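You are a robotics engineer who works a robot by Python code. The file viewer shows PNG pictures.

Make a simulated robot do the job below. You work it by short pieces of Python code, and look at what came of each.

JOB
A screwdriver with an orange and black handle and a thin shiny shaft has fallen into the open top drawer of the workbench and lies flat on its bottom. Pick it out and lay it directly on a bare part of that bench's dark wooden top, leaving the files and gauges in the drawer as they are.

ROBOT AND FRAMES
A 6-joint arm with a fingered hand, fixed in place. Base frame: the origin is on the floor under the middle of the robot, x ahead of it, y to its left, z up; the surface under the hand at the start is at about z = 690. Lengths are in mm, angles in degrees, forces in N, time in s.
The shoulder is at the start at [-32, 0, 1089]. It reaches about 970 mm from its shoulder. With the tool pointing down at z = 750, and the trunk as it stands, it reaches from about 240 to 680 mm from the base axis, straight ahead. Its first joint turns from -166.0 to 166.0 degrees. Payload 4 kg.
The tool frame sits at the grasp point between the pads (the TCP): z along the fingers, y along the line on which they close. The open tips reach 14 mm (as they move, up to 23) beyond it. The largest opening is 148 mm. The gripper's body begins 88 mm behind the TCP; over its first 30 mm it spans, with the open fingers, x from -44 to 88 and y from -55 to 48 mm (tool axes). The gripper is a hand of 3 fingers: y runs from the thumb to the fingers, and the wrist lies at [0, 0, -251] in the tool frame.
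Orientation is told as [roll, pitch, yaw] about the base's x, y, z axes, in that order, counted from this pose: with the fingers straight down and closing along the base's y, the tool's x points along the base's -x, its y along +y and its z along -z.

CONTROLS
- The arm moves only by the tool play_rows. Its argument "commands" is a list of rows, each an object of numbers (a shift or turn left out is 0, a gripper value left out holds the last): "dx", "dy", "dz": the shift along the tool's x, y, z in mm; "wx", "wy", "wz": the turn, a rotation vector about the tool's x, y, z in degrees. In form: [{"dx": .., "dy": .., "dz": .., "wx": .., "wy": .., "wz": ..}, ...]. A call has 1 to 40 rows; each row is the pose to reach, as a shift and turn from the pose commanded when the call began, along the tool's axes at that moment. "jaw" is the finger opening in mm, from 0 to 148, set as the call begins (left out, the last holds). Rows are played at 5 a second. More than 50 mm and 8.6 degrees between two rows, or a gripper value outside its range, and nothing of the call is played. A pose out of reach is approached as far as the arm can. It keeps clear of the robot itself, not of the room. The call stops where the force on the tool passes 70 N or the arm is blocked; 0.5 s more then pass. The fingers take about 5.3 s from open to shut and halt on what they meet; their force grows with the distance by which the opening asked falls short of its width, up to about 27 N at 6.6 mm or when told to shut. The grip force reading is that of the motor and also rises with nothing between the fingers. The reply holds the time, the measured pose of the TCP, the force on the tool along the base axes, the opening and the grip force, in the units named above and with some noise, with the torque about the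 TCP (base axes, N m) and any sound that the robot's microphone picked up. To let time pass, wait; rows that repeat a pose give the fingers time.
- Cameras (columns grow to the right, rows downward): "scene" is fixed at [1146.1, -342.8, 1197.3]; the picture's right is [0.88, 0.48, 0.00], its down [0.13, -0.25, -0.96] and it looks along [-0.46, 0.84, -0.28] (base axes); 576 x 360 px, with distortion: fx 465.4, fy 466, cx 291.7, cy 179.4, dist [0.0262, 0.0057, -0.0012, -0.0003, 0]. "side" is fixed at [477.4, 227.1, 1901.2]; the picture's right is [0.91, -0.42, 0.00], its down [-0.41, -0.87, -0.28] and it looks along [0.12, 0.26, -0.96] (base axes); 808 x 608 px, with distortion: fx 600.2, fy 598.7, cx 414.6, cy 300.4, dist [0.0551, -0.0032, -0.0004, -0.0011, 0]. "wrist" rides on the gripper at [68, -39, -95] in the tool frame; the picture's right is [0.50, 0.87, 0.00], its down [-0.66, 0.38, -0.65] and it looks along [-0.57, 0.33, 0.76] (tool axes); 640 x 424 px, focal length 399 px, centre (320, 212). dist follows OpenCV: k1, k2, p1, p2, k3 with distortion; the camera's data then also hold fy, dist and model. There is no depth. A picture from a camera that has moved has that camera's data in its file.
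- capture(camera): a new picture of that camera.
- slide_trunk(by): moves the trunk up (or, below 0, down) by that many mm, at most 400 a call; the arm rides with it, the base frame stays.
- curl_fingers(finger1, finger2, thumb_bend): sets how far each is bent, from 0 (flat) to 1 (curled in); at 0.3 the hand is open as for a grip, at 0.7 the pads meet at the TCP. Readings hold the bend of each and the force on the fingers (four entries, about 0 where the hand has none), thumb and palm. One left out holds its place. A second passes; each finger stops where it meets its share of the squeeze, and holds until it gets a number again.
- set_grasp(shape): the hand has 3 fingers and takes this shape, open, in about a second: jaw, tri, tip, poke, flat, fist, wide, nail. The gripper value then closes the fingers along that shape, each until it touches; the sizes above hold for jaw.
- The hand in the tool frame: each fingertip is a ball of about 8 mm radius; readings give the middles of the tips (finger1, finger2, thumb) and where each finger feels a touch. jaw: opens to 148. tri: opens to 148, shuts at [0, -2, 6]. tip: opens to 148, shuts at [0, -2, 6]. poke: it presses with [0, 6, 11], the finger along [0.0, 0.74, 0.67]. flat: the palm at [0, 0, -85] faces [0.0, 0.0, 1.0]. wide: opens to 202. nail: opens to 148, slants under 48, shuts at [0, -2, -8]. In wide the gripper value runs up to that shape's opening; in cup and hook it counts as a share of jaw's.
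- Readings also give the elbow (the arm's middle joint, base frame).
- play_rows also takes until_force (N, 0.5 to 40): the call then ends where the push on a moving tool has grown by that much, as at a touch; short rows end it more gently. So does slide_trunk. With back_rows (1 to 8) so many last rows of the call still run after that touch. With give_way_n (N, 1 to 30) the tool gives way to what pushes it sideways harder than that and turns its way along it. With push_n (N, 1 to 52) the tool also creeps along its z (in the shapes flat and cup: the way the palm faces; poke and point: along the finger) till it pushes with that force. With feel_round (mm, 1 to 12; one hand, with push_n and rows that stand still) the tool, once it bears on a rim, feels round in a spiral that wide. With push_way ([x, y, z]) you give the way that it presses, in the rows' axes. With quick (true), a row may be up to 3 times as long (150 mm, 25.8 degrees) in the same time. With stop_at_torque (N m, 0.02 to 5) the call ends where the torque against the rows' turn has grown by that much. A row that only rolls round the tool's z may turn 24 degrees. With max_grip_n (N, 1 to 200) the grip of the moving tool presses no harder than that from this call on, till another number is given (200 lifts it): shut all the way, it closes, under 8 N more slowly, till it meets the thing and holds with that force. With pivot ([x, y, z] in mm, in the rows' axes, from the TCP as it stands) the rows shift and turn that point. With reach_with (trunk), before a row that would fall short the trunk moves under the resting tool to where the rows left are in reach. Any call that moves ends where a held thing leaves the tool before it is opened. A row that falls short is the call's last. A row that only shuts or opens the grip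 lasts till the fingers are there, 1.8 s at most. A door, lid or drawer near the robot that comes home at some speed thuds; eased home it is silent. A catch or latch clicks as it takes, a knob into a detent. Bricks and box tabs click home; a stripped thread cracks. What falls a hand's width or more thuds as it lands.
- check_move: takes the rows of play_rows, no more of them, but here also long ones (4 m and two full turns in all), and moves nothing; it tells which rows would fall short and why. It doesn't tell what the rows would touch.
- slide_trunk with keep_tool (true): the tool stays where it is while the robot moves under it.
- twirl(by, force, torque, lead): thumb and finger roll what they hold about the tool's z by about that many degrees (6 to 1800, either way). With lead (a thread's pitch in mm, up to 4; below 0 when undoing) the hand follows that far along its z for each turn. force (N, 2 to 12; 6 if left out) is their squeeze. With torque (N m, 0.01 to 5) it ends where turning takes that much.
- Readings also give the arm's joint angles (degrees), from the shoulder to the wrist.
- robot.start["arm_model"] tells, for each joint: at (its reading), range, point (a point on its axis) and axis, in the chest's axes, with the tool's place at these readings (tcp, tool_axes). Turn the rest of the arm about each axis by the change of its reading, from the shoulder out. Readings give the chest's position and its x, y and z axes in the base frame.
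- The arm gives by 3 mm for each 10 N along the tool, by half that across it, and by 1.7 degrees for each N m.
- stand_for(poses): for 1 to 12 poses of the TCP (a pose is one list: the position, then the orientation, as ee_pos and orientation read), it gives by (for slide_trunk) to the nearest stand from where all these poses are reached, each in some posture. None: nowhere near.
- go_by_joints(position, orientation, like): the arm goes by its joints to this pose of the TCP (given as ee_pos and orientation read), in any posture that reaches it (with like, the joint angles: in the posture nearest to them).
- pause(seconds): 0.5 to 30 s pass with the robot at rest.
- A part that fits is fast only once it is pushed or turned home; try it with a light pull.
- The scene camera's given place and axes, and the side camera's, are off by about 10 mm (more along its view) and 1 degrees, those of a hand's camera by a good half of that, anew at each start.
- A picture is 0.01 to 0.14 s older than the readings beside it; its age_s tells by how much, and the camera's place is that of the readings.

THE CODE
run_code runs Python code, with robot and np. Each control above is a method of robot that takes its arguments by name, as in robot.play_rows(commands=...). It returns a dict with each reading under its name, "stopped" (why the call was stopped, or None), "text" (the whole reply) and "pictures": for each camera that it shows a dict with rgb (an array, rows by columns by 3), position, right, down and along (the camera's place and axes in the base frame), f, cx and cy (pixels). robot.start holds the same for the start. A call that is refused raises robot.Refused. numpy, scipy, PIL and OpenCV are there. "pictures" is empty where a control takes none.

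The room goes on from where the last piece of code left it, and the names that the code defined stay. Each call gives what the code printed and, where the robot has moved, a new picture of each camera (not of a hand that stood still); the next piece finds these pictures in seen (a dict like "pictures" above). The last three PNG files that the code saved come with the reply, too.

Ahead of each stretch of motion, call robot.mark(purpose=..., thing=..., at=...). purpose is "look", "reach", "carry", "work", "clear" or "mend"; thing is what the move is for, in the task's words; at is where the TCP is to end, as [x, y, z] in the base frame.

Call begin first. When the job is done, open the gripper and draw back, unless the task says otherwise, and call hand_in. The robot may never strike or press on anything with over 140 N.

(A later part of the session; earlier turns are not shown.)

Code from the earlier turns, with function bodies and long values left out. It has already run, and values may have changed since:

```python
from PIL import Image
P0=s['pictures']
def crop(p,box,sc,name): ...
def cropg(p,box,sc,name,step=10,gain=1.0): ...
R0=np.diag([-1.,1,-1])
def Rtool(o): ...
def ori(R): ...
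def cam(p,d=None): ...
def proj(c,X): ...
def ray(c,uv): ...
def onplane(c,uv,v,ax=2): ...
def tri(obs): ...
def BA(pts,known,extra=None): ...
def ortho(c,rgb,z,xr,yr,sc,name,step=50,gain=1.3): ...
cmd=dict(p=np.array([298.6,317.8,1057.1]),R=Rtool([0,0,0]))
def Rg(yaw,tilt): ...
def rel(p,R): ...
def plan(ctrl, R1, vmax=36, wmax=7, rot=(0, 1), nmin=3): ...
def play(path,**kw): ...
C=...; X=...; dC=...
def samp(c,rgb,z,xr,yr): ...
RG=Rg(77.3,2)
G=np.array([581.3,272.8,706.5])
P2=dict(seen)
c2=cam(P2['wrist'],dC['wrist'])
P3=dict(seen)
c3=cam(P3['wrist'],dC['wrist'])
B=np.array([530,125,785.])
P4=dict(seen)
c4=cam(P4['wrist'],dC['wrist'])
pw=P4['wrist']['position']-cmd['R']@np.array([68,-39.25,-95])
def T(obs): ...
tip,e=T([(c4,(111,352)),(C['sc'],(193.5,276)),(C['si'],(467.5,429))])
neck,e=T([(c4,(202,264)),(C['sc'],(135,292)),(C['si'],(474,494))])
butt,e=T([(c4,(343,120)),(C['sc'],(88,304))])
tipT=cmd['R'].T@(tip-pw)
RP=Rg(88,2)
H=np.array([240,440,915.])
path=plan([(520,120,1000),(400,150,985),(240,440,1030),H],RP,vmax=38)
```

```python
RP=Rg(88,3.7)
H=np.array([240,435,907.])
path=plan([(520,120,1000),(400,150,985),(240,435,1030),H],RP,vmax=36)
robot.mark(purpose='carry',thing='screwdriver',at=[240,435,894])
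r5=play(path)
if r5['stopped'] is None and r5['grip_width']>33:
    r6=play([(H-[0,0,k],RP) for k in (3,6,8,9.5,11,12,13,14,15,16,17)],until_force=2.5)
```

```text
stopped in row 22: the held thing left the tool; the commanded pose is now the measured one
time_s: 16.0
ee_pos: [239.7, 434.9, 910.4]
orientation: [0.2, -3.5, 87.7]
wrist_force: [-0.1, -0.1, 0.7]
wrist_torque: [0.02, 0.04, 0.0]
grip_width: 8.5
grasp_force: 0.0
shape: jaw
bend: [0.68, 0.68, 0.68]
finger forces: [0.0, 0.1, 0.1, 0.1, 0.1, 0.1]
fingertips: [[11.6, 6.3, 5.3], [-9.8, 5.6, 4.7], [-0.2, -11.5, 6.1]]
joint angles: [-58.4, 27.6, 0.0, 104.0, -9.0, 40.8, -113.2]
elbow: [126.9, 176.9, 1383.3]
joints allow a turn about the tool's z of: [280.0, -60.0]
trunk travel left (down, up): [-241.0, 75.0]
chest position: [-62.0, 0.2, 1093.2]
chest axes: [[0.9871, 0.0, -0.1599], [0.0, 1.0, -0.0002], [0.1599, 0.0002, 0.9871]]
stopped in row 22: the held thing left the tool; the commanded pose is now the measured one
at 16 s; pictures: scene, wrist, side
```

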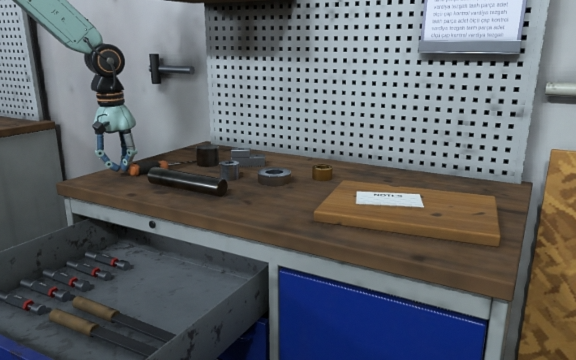

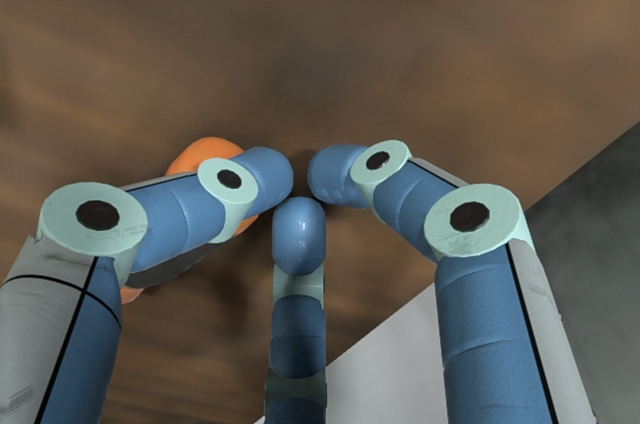

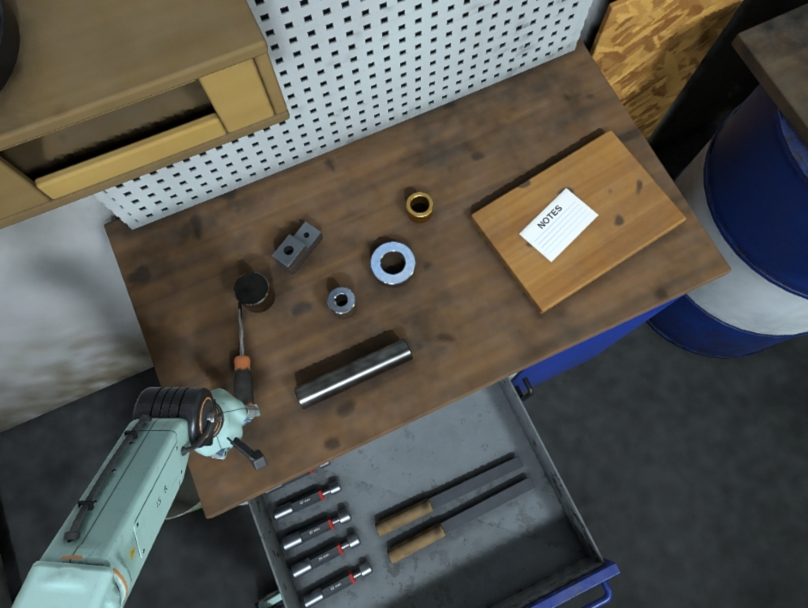

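```python
P5=dict(seen)
print(len(path)); 
for p,R in path[-8:]: print(p)
ims=[ortho(C['si'],P['side']['rgb'],882,(140,440),(330,720),2,None,step=20,gain=1.7) for P in (P4,P5)]
W=Image.new('RGB',(sum(i.width for i in ims),ims[0].height))
for k,i in enumerate(ims): W.paste(i,(k*i.width,0))
W.save('a.png')
cropg(P5['scene'],(85,115,245,205),8,'b.png',gain=1.9)
cropg(P5['side'],(200,260,310,430),7,'c.png',gain=1.9)
```

```text
22
[302.5 337.9 983.6]
[282.7 366.8 977.1]
[264.6 394.5 966.1]
[251.4 415.7 951.4]
[243.7 428.5 934.6]
[240.7 433.8 919.7]
[240.  434.9 910.2]
[240. 435. 907.]
at 16 s; pictures: a.png, b.png, c.png
```

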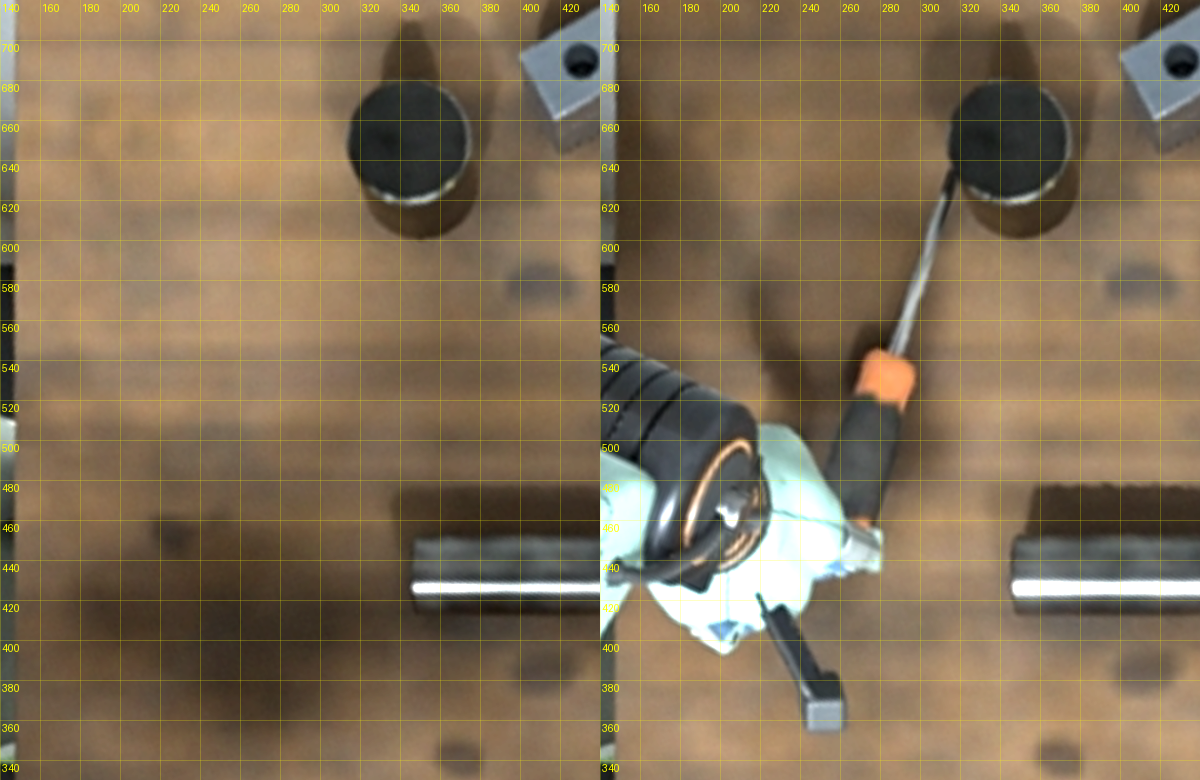

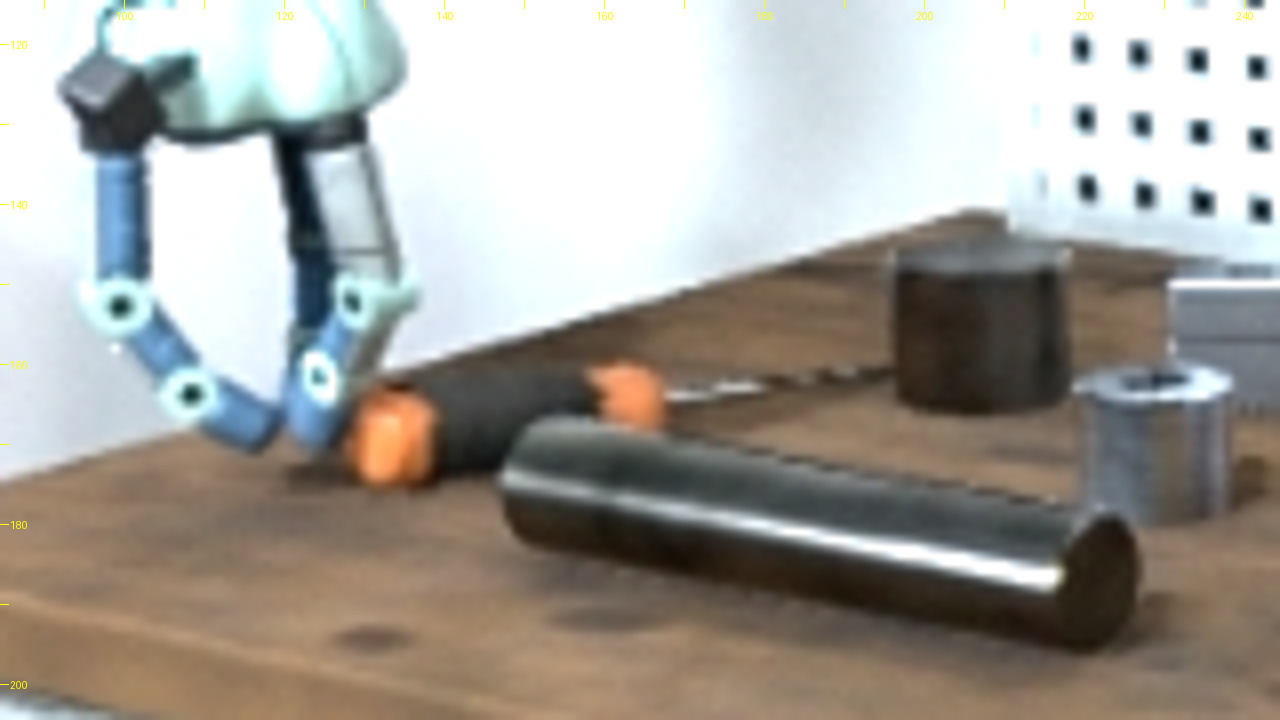

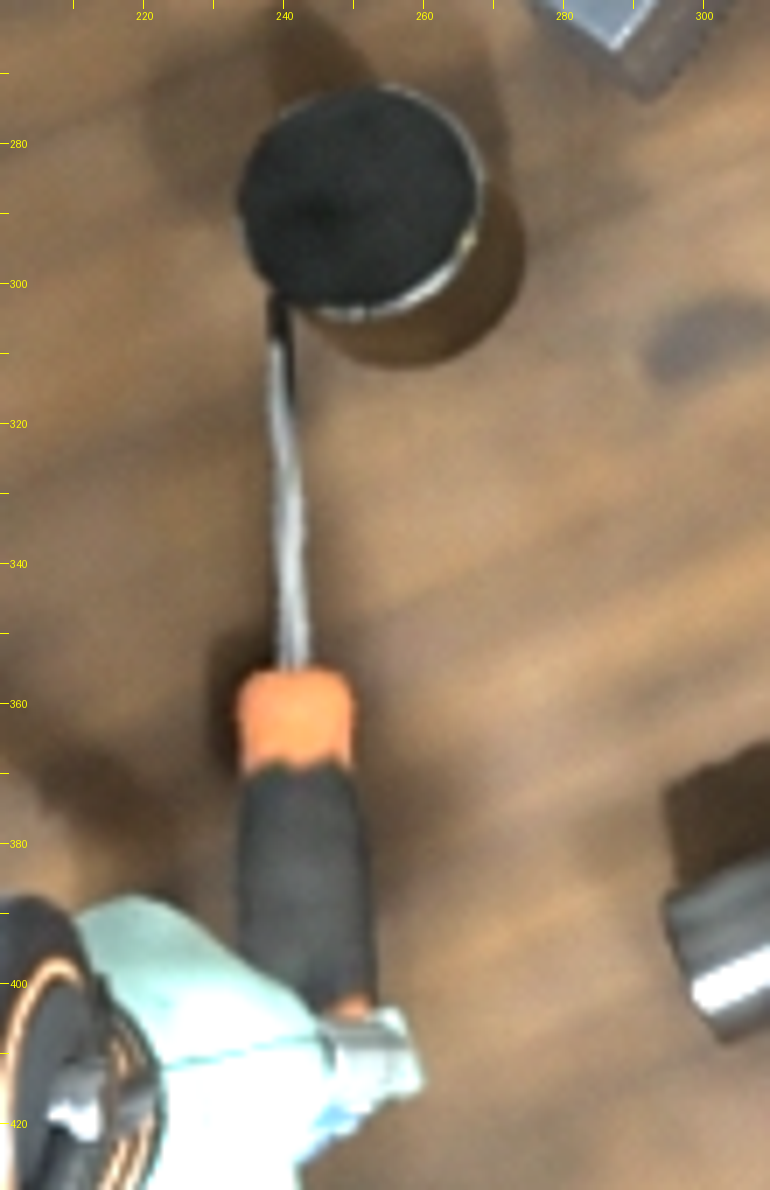

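```python
c5=cam(P5['wrist'],dC['wrist'])
pw=P5['wrist']['position']-cmd['R']@np.array([68,-39.25,-95]); print(pw,cmd['p'])
neck,e=T([(C['sc'],(163.3,164)),(C['si'],(241.7,360.5))]); print('neck',neck,e)
butt,e=T([(C['sc'],(133.7,168.7)),(c5,(213,188))]); print('butt',butt,e)
for uv in [(242.8,392),(241.7,369),(241.3,355),(239,301)]: print(uv,onplane(C['si'],uv,892),onplane(C['si'],uv,885))
print('cyl base',onplane(C['si'],(256.5,295),878),'top',tri([(C['si'],(250.6,288)),(C['sc'],(206.7,146))]))
print('tips',[pw+cmd['R']@np.array(f) for f in r5['fingertips']])
cropg(P5['wrist'],(80,100,400,340),4,'a.png',gain=1.5)
```

```text
[238.7 434.5 908.6] [239.7 434.9 910.4]
neck [286.  530.5 892.6] [[0.1, -0.0], [-0.0, 0.1]]
butt [261.6 454.1 895.2] [[0.2, -0.2], [1.3, -1.2]]
(242.8, 392) [269.3 479.9 892. ] [267.9 481.6 885. ]
(241.7, 369) [281.  517.1 892. ] [279.7 519.1 885. ]
(241.3, 355) [288.7 540.1 892. ] [287.4 542.2 885. ]
(239, 301) [318.4 632.  892. ] [317.3 634.8 885. ]
cyl base [348.  635.1 878. ] top [349.5 631.1 927.8]
tips [array([231.9, 423.5, 902.6]), array([233.5, 444.8, 904.5]), array([250.2, 434.6, 902.4])]
at 16 s; pictures: a.png
```

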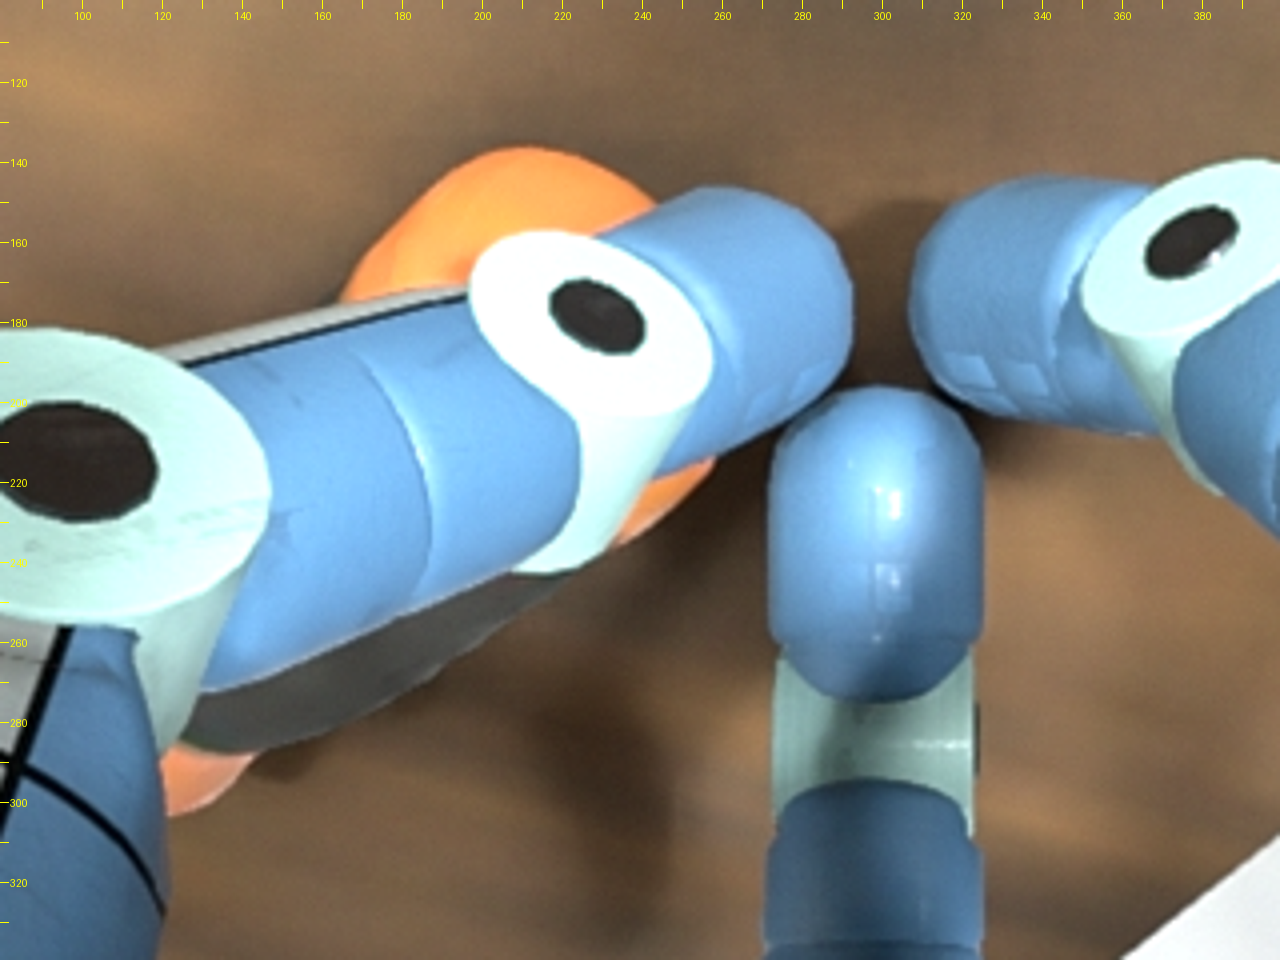

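```python
Rc0=cam(P0['wrist'])['R']; Mc=Rc0@R0   # camera axes in the tool frame
def truepose(P):
    R=cam(P['wrist'])['R'].T@Mc
    return P['wrist']['position']-R@np.array([68,-39.25,-95]),R
p,R=truepose(P5); print(p,ori(R))
cmd['p']=p+[0.3,0,0.5]; cmd['R']=R
R2=Rg(72.5,0)
G2=np.array([263.7,492.5,897.])
robot.mark(purpose='mend',thing='screwdriver',at=G2.tolist())
path=plan([(236,428,945),(258,475,945),G2+[0,0,35]],R2,vmax=12,rot=(0.15,1))
for p,R in path: print(p)
r7=play(path,jaw=74)
```

```text
[238.7 434.8 908.8] [ 0.2 -3.7 87.7]
[238.9 434.4 911.5]
[238.8 434.2 918.3]
[240.3 437.4 928.2]
[243.9 445.2 935.4]
[248.3 454.9 939. ]
[252.8 465.2 939.9]
[257.1 475.5 938.9]
[261.  485.  936.1]
[263.1 490.7 933.2]
[263.7 492.5 932. ]
None
time_s: 18.4
ee_pos: [263.6, 492.2, 932.3]
orientation: [0.0, -0.3, 72.8]
wrist_force: [0.4, 0.5, -1.0]
wrist_torque: [0.01, -0.04, 0.02]
grip_width: 73.8
grasp_force: 0.0
shape: jaw
bend: [0.5, 0.5, 0.5]
finger forces: [0.0, 0.0, 0.0, 0.1, 0.0, 0.0]
fingertips: [[39.0, 22.5, 6.5], [-39.1, 22.0, 5.6], [-0.3, -44.3, 6.5]]
joint angles: [-60.6, 35.4, 0.0, 85.3, -9.7, 55.0, -96.8]
elbow: [133.2, 214.2, 1350.8]
joints allow a turn about the tool's z of: [270.0, -70.0]
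trunk travel left (down, up): [-241.0, 75.0]
chest position: [-62.1, 0.0, 1093.2]
chest axes: [[0.9872, 0.0, -0.1597], [0.0, 1.0, 0.0], [0.1597, 0.0, 0.9872]]
at 18 s; pictures: scene, wrist, side
```

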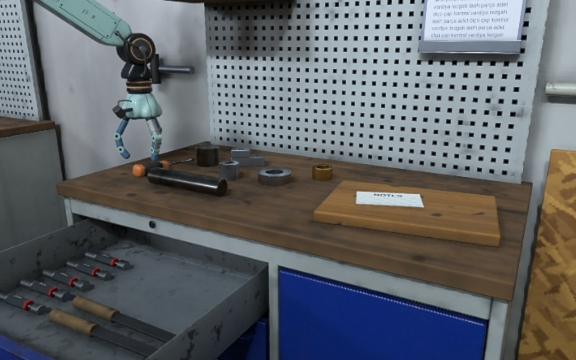

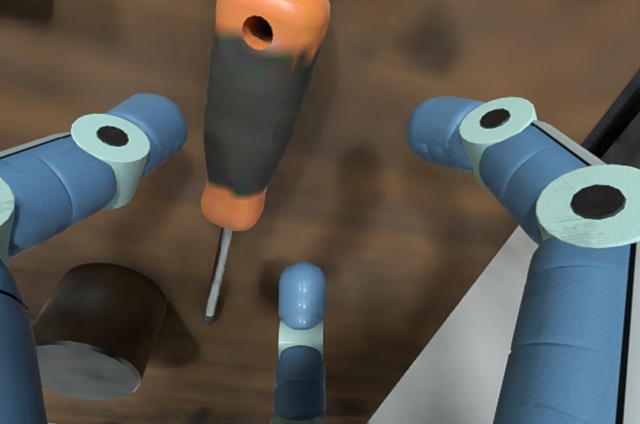

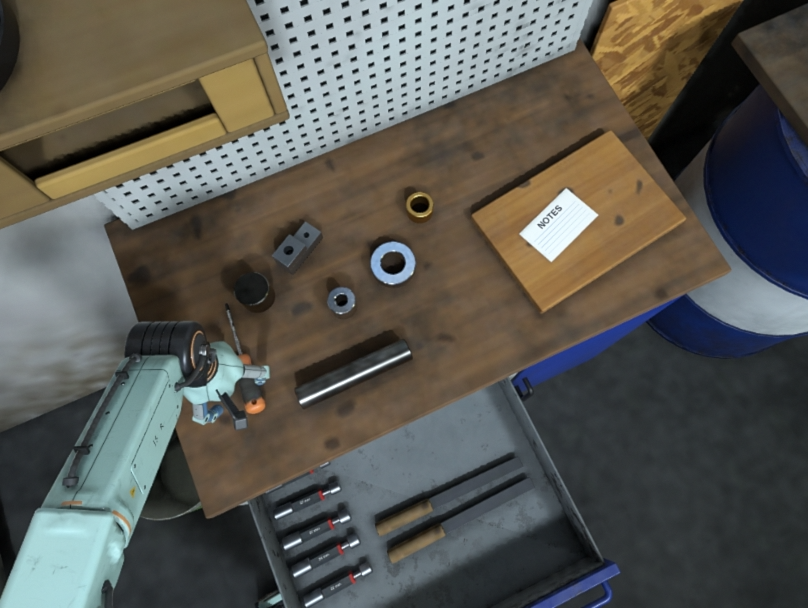

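```python
P7=dict(seen)
c7=cam(P7['wrist'],dC['wrist'])
p,R=truepose(P7); print(p,ori(R),cmd['p'])
tip,e=T([(c7,(208,323)),(C['si'],(226.5,303.5)),(C['sc'],(192,160))]); print('tip',tip,e)
for a,b in [((215,10),(330,10)),((207,100),(303,100)),((204,150),(284,150)),((201,205),(265,205))]:
    m=ray(c7,a)+ray(c7,b); m/=np.linalg.norm(m); t=(893-c7['t'][2])/m[2]
    print(c7['t']+m*t,'dia',t*np.linalg.norm(ray(c7,a)-ray(c7,b)))
ims=[ortho(c,rgb,893,(200,380),(400,680),3,None,step=20,gain=1.7) for c,rgb in ((C['si'],P7['side']['rgb']),(c7,P7['wrist']['rgb']))]
W=Image.new('RGB',(sum(i.width for i in ims),ims[0].height))
for k,i in enumerate(ims): W.paste(i,(k*i.width,0))
W.save('a.png')
```

```text
[263.2 492.3 931.7] [ 0.1 -0.2 72.7] [263.7 492.5 932. ]
tip [293.2 639.1 882.5] [[0.4, -3.5], [-1.0, 1.4], [1.2, -0.8]]
[279.8 450.9 893. ] dia 34.75825815058996
[281.4 481.4 893. ] dia 33.44425340803272
[283.1 503.1 893. ] dia 30.45122614231083
[285.  532.3 893. ] dia 27.137020636877054
at 18 s; pictures: a.png
```

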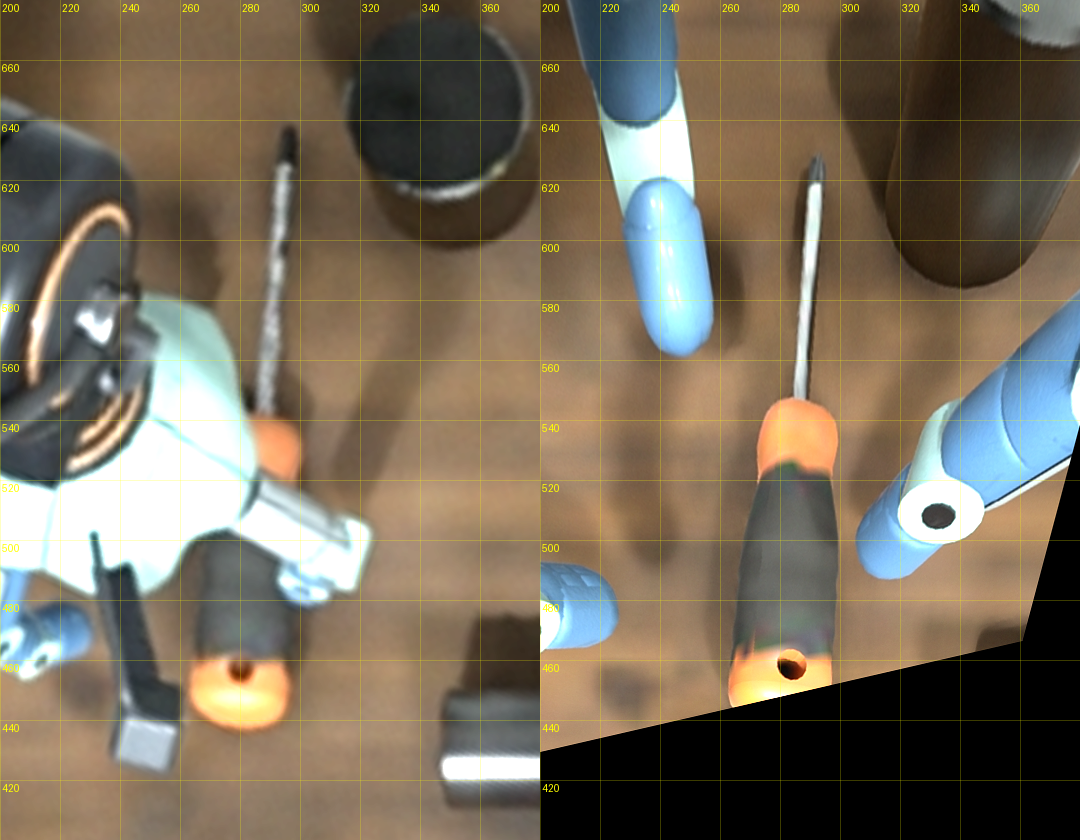

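```python
R2=Rg(85,0)
G2=np.array([273.2,485.8,897.3])
robot.mark(purpose='mend',thing='screwdriver',at=G2.tolist())
path=plan([G2+[0,0,33],G2+[0,0,25],G2],R2,vmax=11,rot=(0,0.5))
r8=play(path)
if r8['stopped'] is None and max(r8['finger forces'])<1:
    r9=play([(G2,R2)]*2,jaw=37,max_grip_n=10)
```

```text
None
time_s: 19.7
ee_pos: [274.3, 485.4, 896.9]
orientation: [0.2, -0.1, 84.9]
wrist_force: [-0.6, 0.0, 0.4]
wrist_torque: [0.02, 0.0, -0.02]
grip_width: 73.8
grasp_force: 0.0
shape: jaw
bend: [0.5, 0.5, 0.5]
finger forces: [0.0, 0.0, 0.0, 0.1, 0.0, 0.0]
fingertips: [[39.0, 22.5, 6.5], [-39.1, 22.0, 5.6], [-0.3, -44.3, 6.5]]
joint angles: [-58.8, 38.0, 0.0, 86.5, -9.9, 51.1, -110.1]
elbow: [143.8, 222.2, 1336.3]
joints allow a turn about the tool's z of: [280.0, -60.0]
trunk travel left (down, up): [-241.0, 75.0]
chest position: [-62.0, -0.1, 1093.2]
chest axes: [[0.9872, 0.0, -0.1598], [0.0, 1.0, 0.0001], [0.1598, -0.0001, 0.9872]]
None
time_s: 21.3
ee_pos: [274.3, 485.5, 897.2]
orientation: [0.2, -0.2, 84.9]
wrist_force: [0.0, 0.2, 0.5]
mean force: [-0.25, -0.1, -0.17]
wrist_torque: [0.02, -0.02, 0.03]
grip_width: 42.0
grasp_force: 10.1
shape: jaw
bend: [0.6, 0.62, 0.58]
finger forces: [7.6, 4.5, 0.0, 0.0, 8.8, 0.1]
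fingertips: [[21.8, 16.0, 4.6], [-19.9, 13.0, 3.5], [0.3, -28.8, 6.5]]
touch: [[20.3, 9.8, 3.3], [-19.4, 7.0, 5.2], [0.1, -23.4, 4.9]]
joint angles: [-58.8, 38.0, 0.0, 86.5, -9.9, 51.0, -110.1]
elbow: [143.8, 222.2, 1336.3]
joints allow a turn about the tool's z of: [280.0, -60.0]
trunk travel left (down, up): [-241.0, 75.0]
chest position: [-62.0, 0.0, 1093.2]
chest axes: [[0.9872, 0.0, -0.1598], [0.0, 1.0, 0.0], [0.1598, 0.0, 0.9872]]
at 21 s; pictures: scene, wrist, side
```

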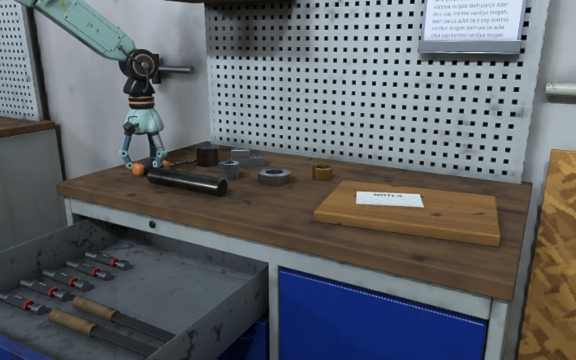

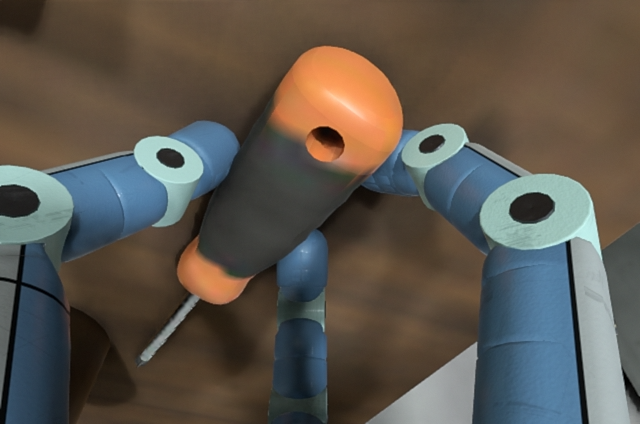

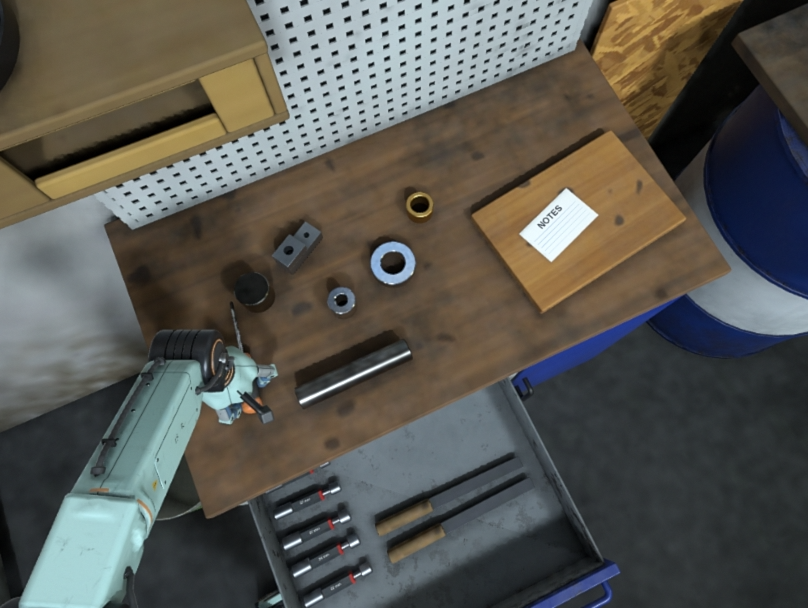

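```python
E=np.array([245,455,899.5])
robot.mark(purpose='mend',thing='screwdriver',at=[245,455,896])
path=plan([G2+[0,0,17],E+[0,0,15],E],R2,vmax=13)
r10=play(path)
if r10['stopped'] is None and r10['grip_width']>36:
    r11=play([(E-[0,0,k],R2) for k in (1.5,2.7,3.7,4.5,5.2,6)],until_force=2.0)
```

```text
None
time_s: 22.9
ee_pos: [245.9, 453.9, 898.3]
orientation: [0.1, -0.3, 84.8]
wrist_force: [-0.1, -0.5, -0.5]
wrist_torque: [0.06, -0.01, 0.05]
grip_width: 41.8
grasp_force: 10.1
shape: jaw
bend: [0.6, 0.62, 0.58]
finger forces: [7.8, 4.4, 0.0, 0.1, 10.4, 0.0]
fingertips: [[23.7, 12.3, 4.8], [-19.9, 13.0, 3.5], [0.3, -28.8, 6.5]]
touch: [[20.2, 9.5, 3.1], [-19.4, 6.2, 5.2], [0.0, -23.9, 4.0]]
joint angles: [-59.7, 32.6, 0.0, 96.9, -10.8, 46.2, -107.9]
elbow: [129.8, 200.4, 1362.0]
joints allow a turn about the tool's z of: [280.0, -60.0]
trunk travel left (down, up): [-241.0, 75.0]
chest position: [-62.0, 0.0, 1093.2]
chest axes: [[0.9871, 0.0, -0.1598], [0.0, 1.0, 0.0], [0.1598, 0.0, 0.9871]]
stopped in row 6: the force on the tool changed by as much as was asked; the commanded pose now lies on the row's line, as far along as the tool got
time_s: 24.6
ee_pos: [245.9, 453.9, 897.4]
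orientation: [0.1, -0.3, 84.9]
wrist_force: [-0.4, -0.4, 1.1]
wrist_torque: [0.05, -0.03, 0.05]
grip_width: 41.9
grasp_force: 9.9
shape: jaw
bend: [0.6, 0.62, 0.58]
finger forces: [7.8, 4.8, 0.1, 0.1, 10.2, 0.0]
fingertips: [[23.7, 12.3, 4.8], [-19.9, 13.0, 3.5], [0.3, -28.8, 6.5]]
touch: [[20.5, 9.6, 3.6], [-18.8, 6.4, 5.1], [0.5, -23.6, 6.1]]
joint angles: [-59.6, 32.8, 0.0, 96.9, -10.8, 45.9, -108.1]
elbow: [130.9, 204.2, 1363.4]
joints allow a turn about the tool's z of: [280.0, -60.0]
trunk travel left (down, up): [-241.0, 75.0]
chest position: [-62.1, -0.1, 1093.2]
chest axes: [[0.9872, 0.0, -0.1597], [0.0, 1.0, 0.0001], [0.1597, -0.0001, 0.9872]]
stopped in row 6: the force on the tool changed by as much as was asked; the commanded pose now lies on the row's line, as far along as the tool got
at 25 s; pictures: scene, wrist, side
```

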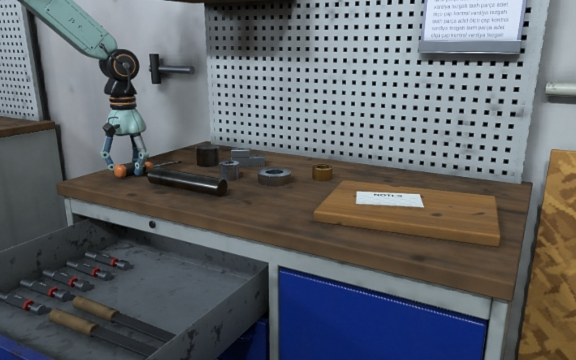

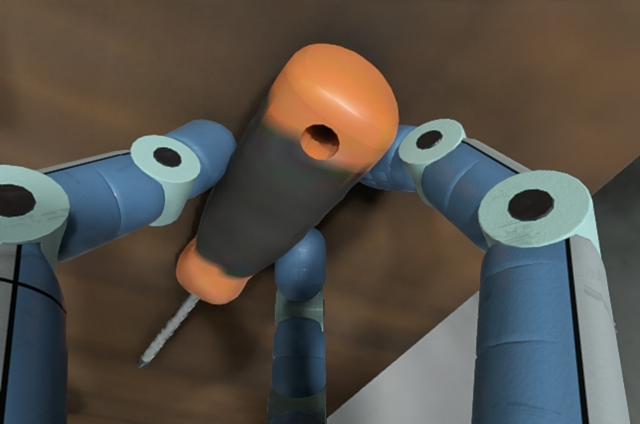

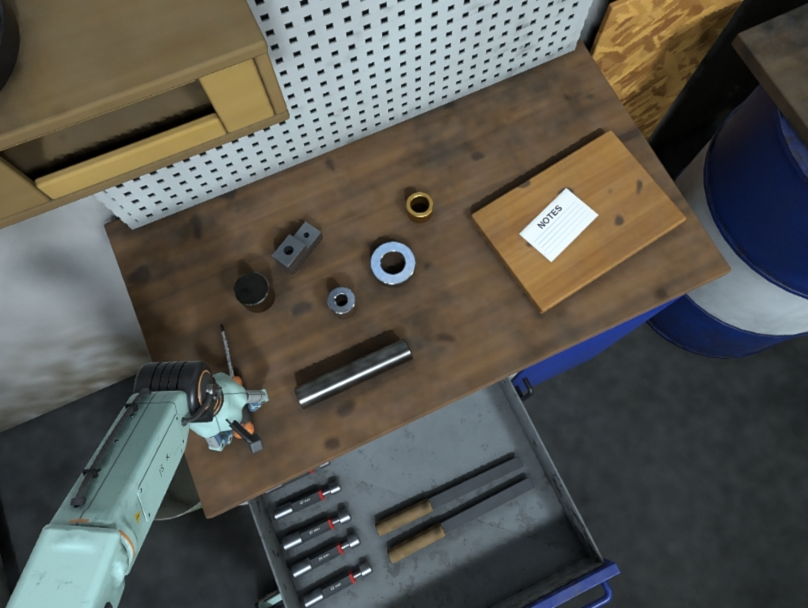

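```python
p0=cmd['p'].copy(); Rn=cmd['R']
F=p0+[0,-70,140]
robot.mark(purpose='clear',thing='screwdriver',at=F.tolist())
path=[(p0,Rn)]*5+plan([p0+[0,0,90],F],Rn,vmax=30)
r12=play(path,jaw=100)
```

```text
None
time_s: 28.3
ee_pos: [247.9, 408.3, 1015.6]
orientation: [0.1, -0.2, 84.9]
wrist_force: [0.9, -0.5, 0.0]
wrist_torque: [-0.02, 0.01, 0.0]
grip_width: 97.0
grasp_force: 0.0
shape: jaw
bend: [0.43, 0.43, 0.44]
finger forces: [0.0, 0.1, 0.1, 0.0, 0.1, 0.1]
fingertips: [[49.8, 28.8, 6.5], [-50.0, 28.7, 6.1], [0.0, -58.9, 5.9]]
joint angles: [-58.7, 18.1, 0.0, 99.2, -9.0, 58.1, -111.7]
elbow: [100.2, 127.8, 1415.3]
out of reach, approached as far as the arm can: row 11 (row 11: the arm would meet the robot's body; short by 6.0 mm and 0.0 degrees)
joints allow a turn about the tool's z of: [280.0, -60.0]
trunk travel left (down, up): [-241.0, 75.0]
chest position: [-61.9, 0.4, 1093.2]
chest axes: [[0.9871, -0.0001, -0.1599], [0.0, 1.0, -0.0003], [0.1599, 0.0003, 0.9871]]
at 28 s; pictures: scene, wrist, side
```

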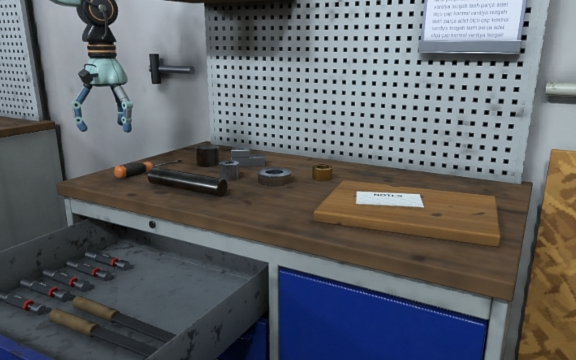

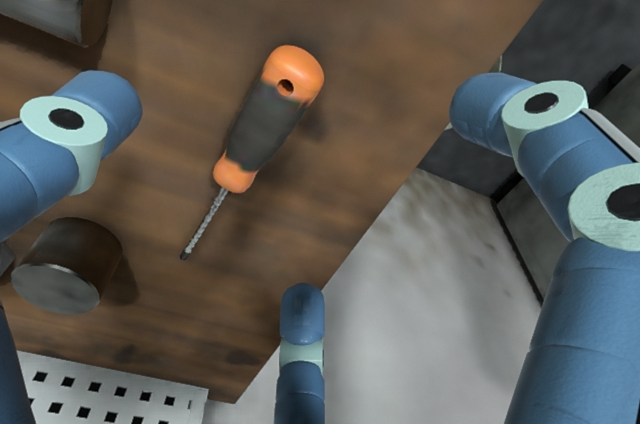

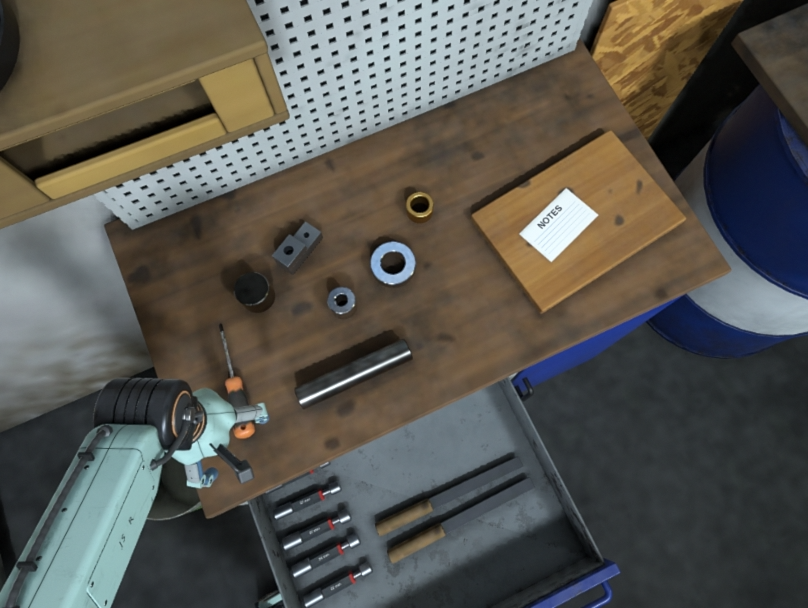

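```python
import time
PA=dict(seen); time.sleep(2)
PB={c:robot.capture(camera=c)['pictures'][c] for c in ('wrist','side','scene')}
def orange(p):
    a=p['rgb'].astype(int); m=(a[...,0]>170)&(a[...,0]-a[...,2]>100); y,x=np.nonzero(m); return round(x.mean(),1),round(y.mean(),1),len(x)
print(orange(PA['wrist']),orange(PB['wrist']))
a=P0['side']['rgb'].mean(2); b=PB['side']['rgb'].mean(2)
Image.fromarray(np.clip(np.stack([a,b,b],-1)*1.5,0,255).astype(np.uint8)).save('a.png')
print(onplane(C['si'],(246,438),893),onplane(C['si'],(221,324),886))
```

```text
(np.float64(277.5), np.float64(98.6), 2848) (np.float64(277.7), np.float64(98.1), 2806)
[248.5 407.  893. ] [275.  608.3 886. ]
at 28 s; pictures: a.png
```

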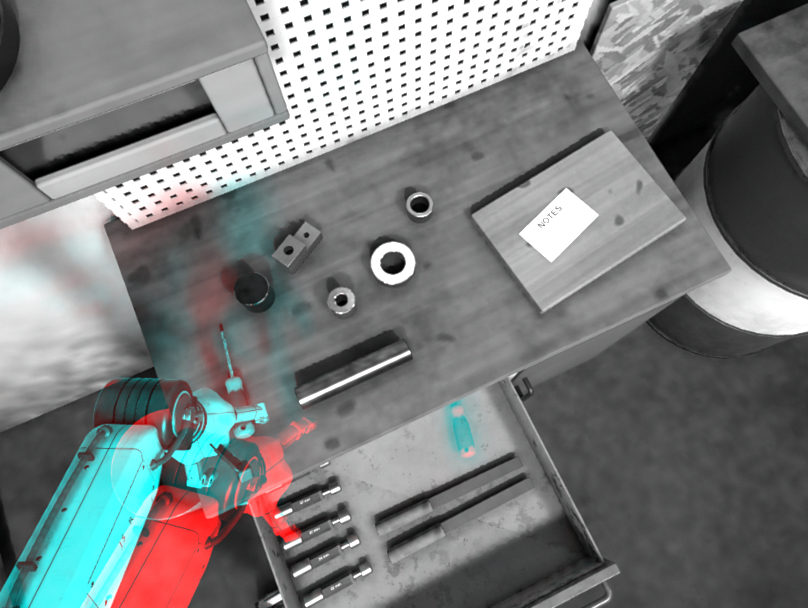

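Request:
hand_in()

```text
Handed in.
```

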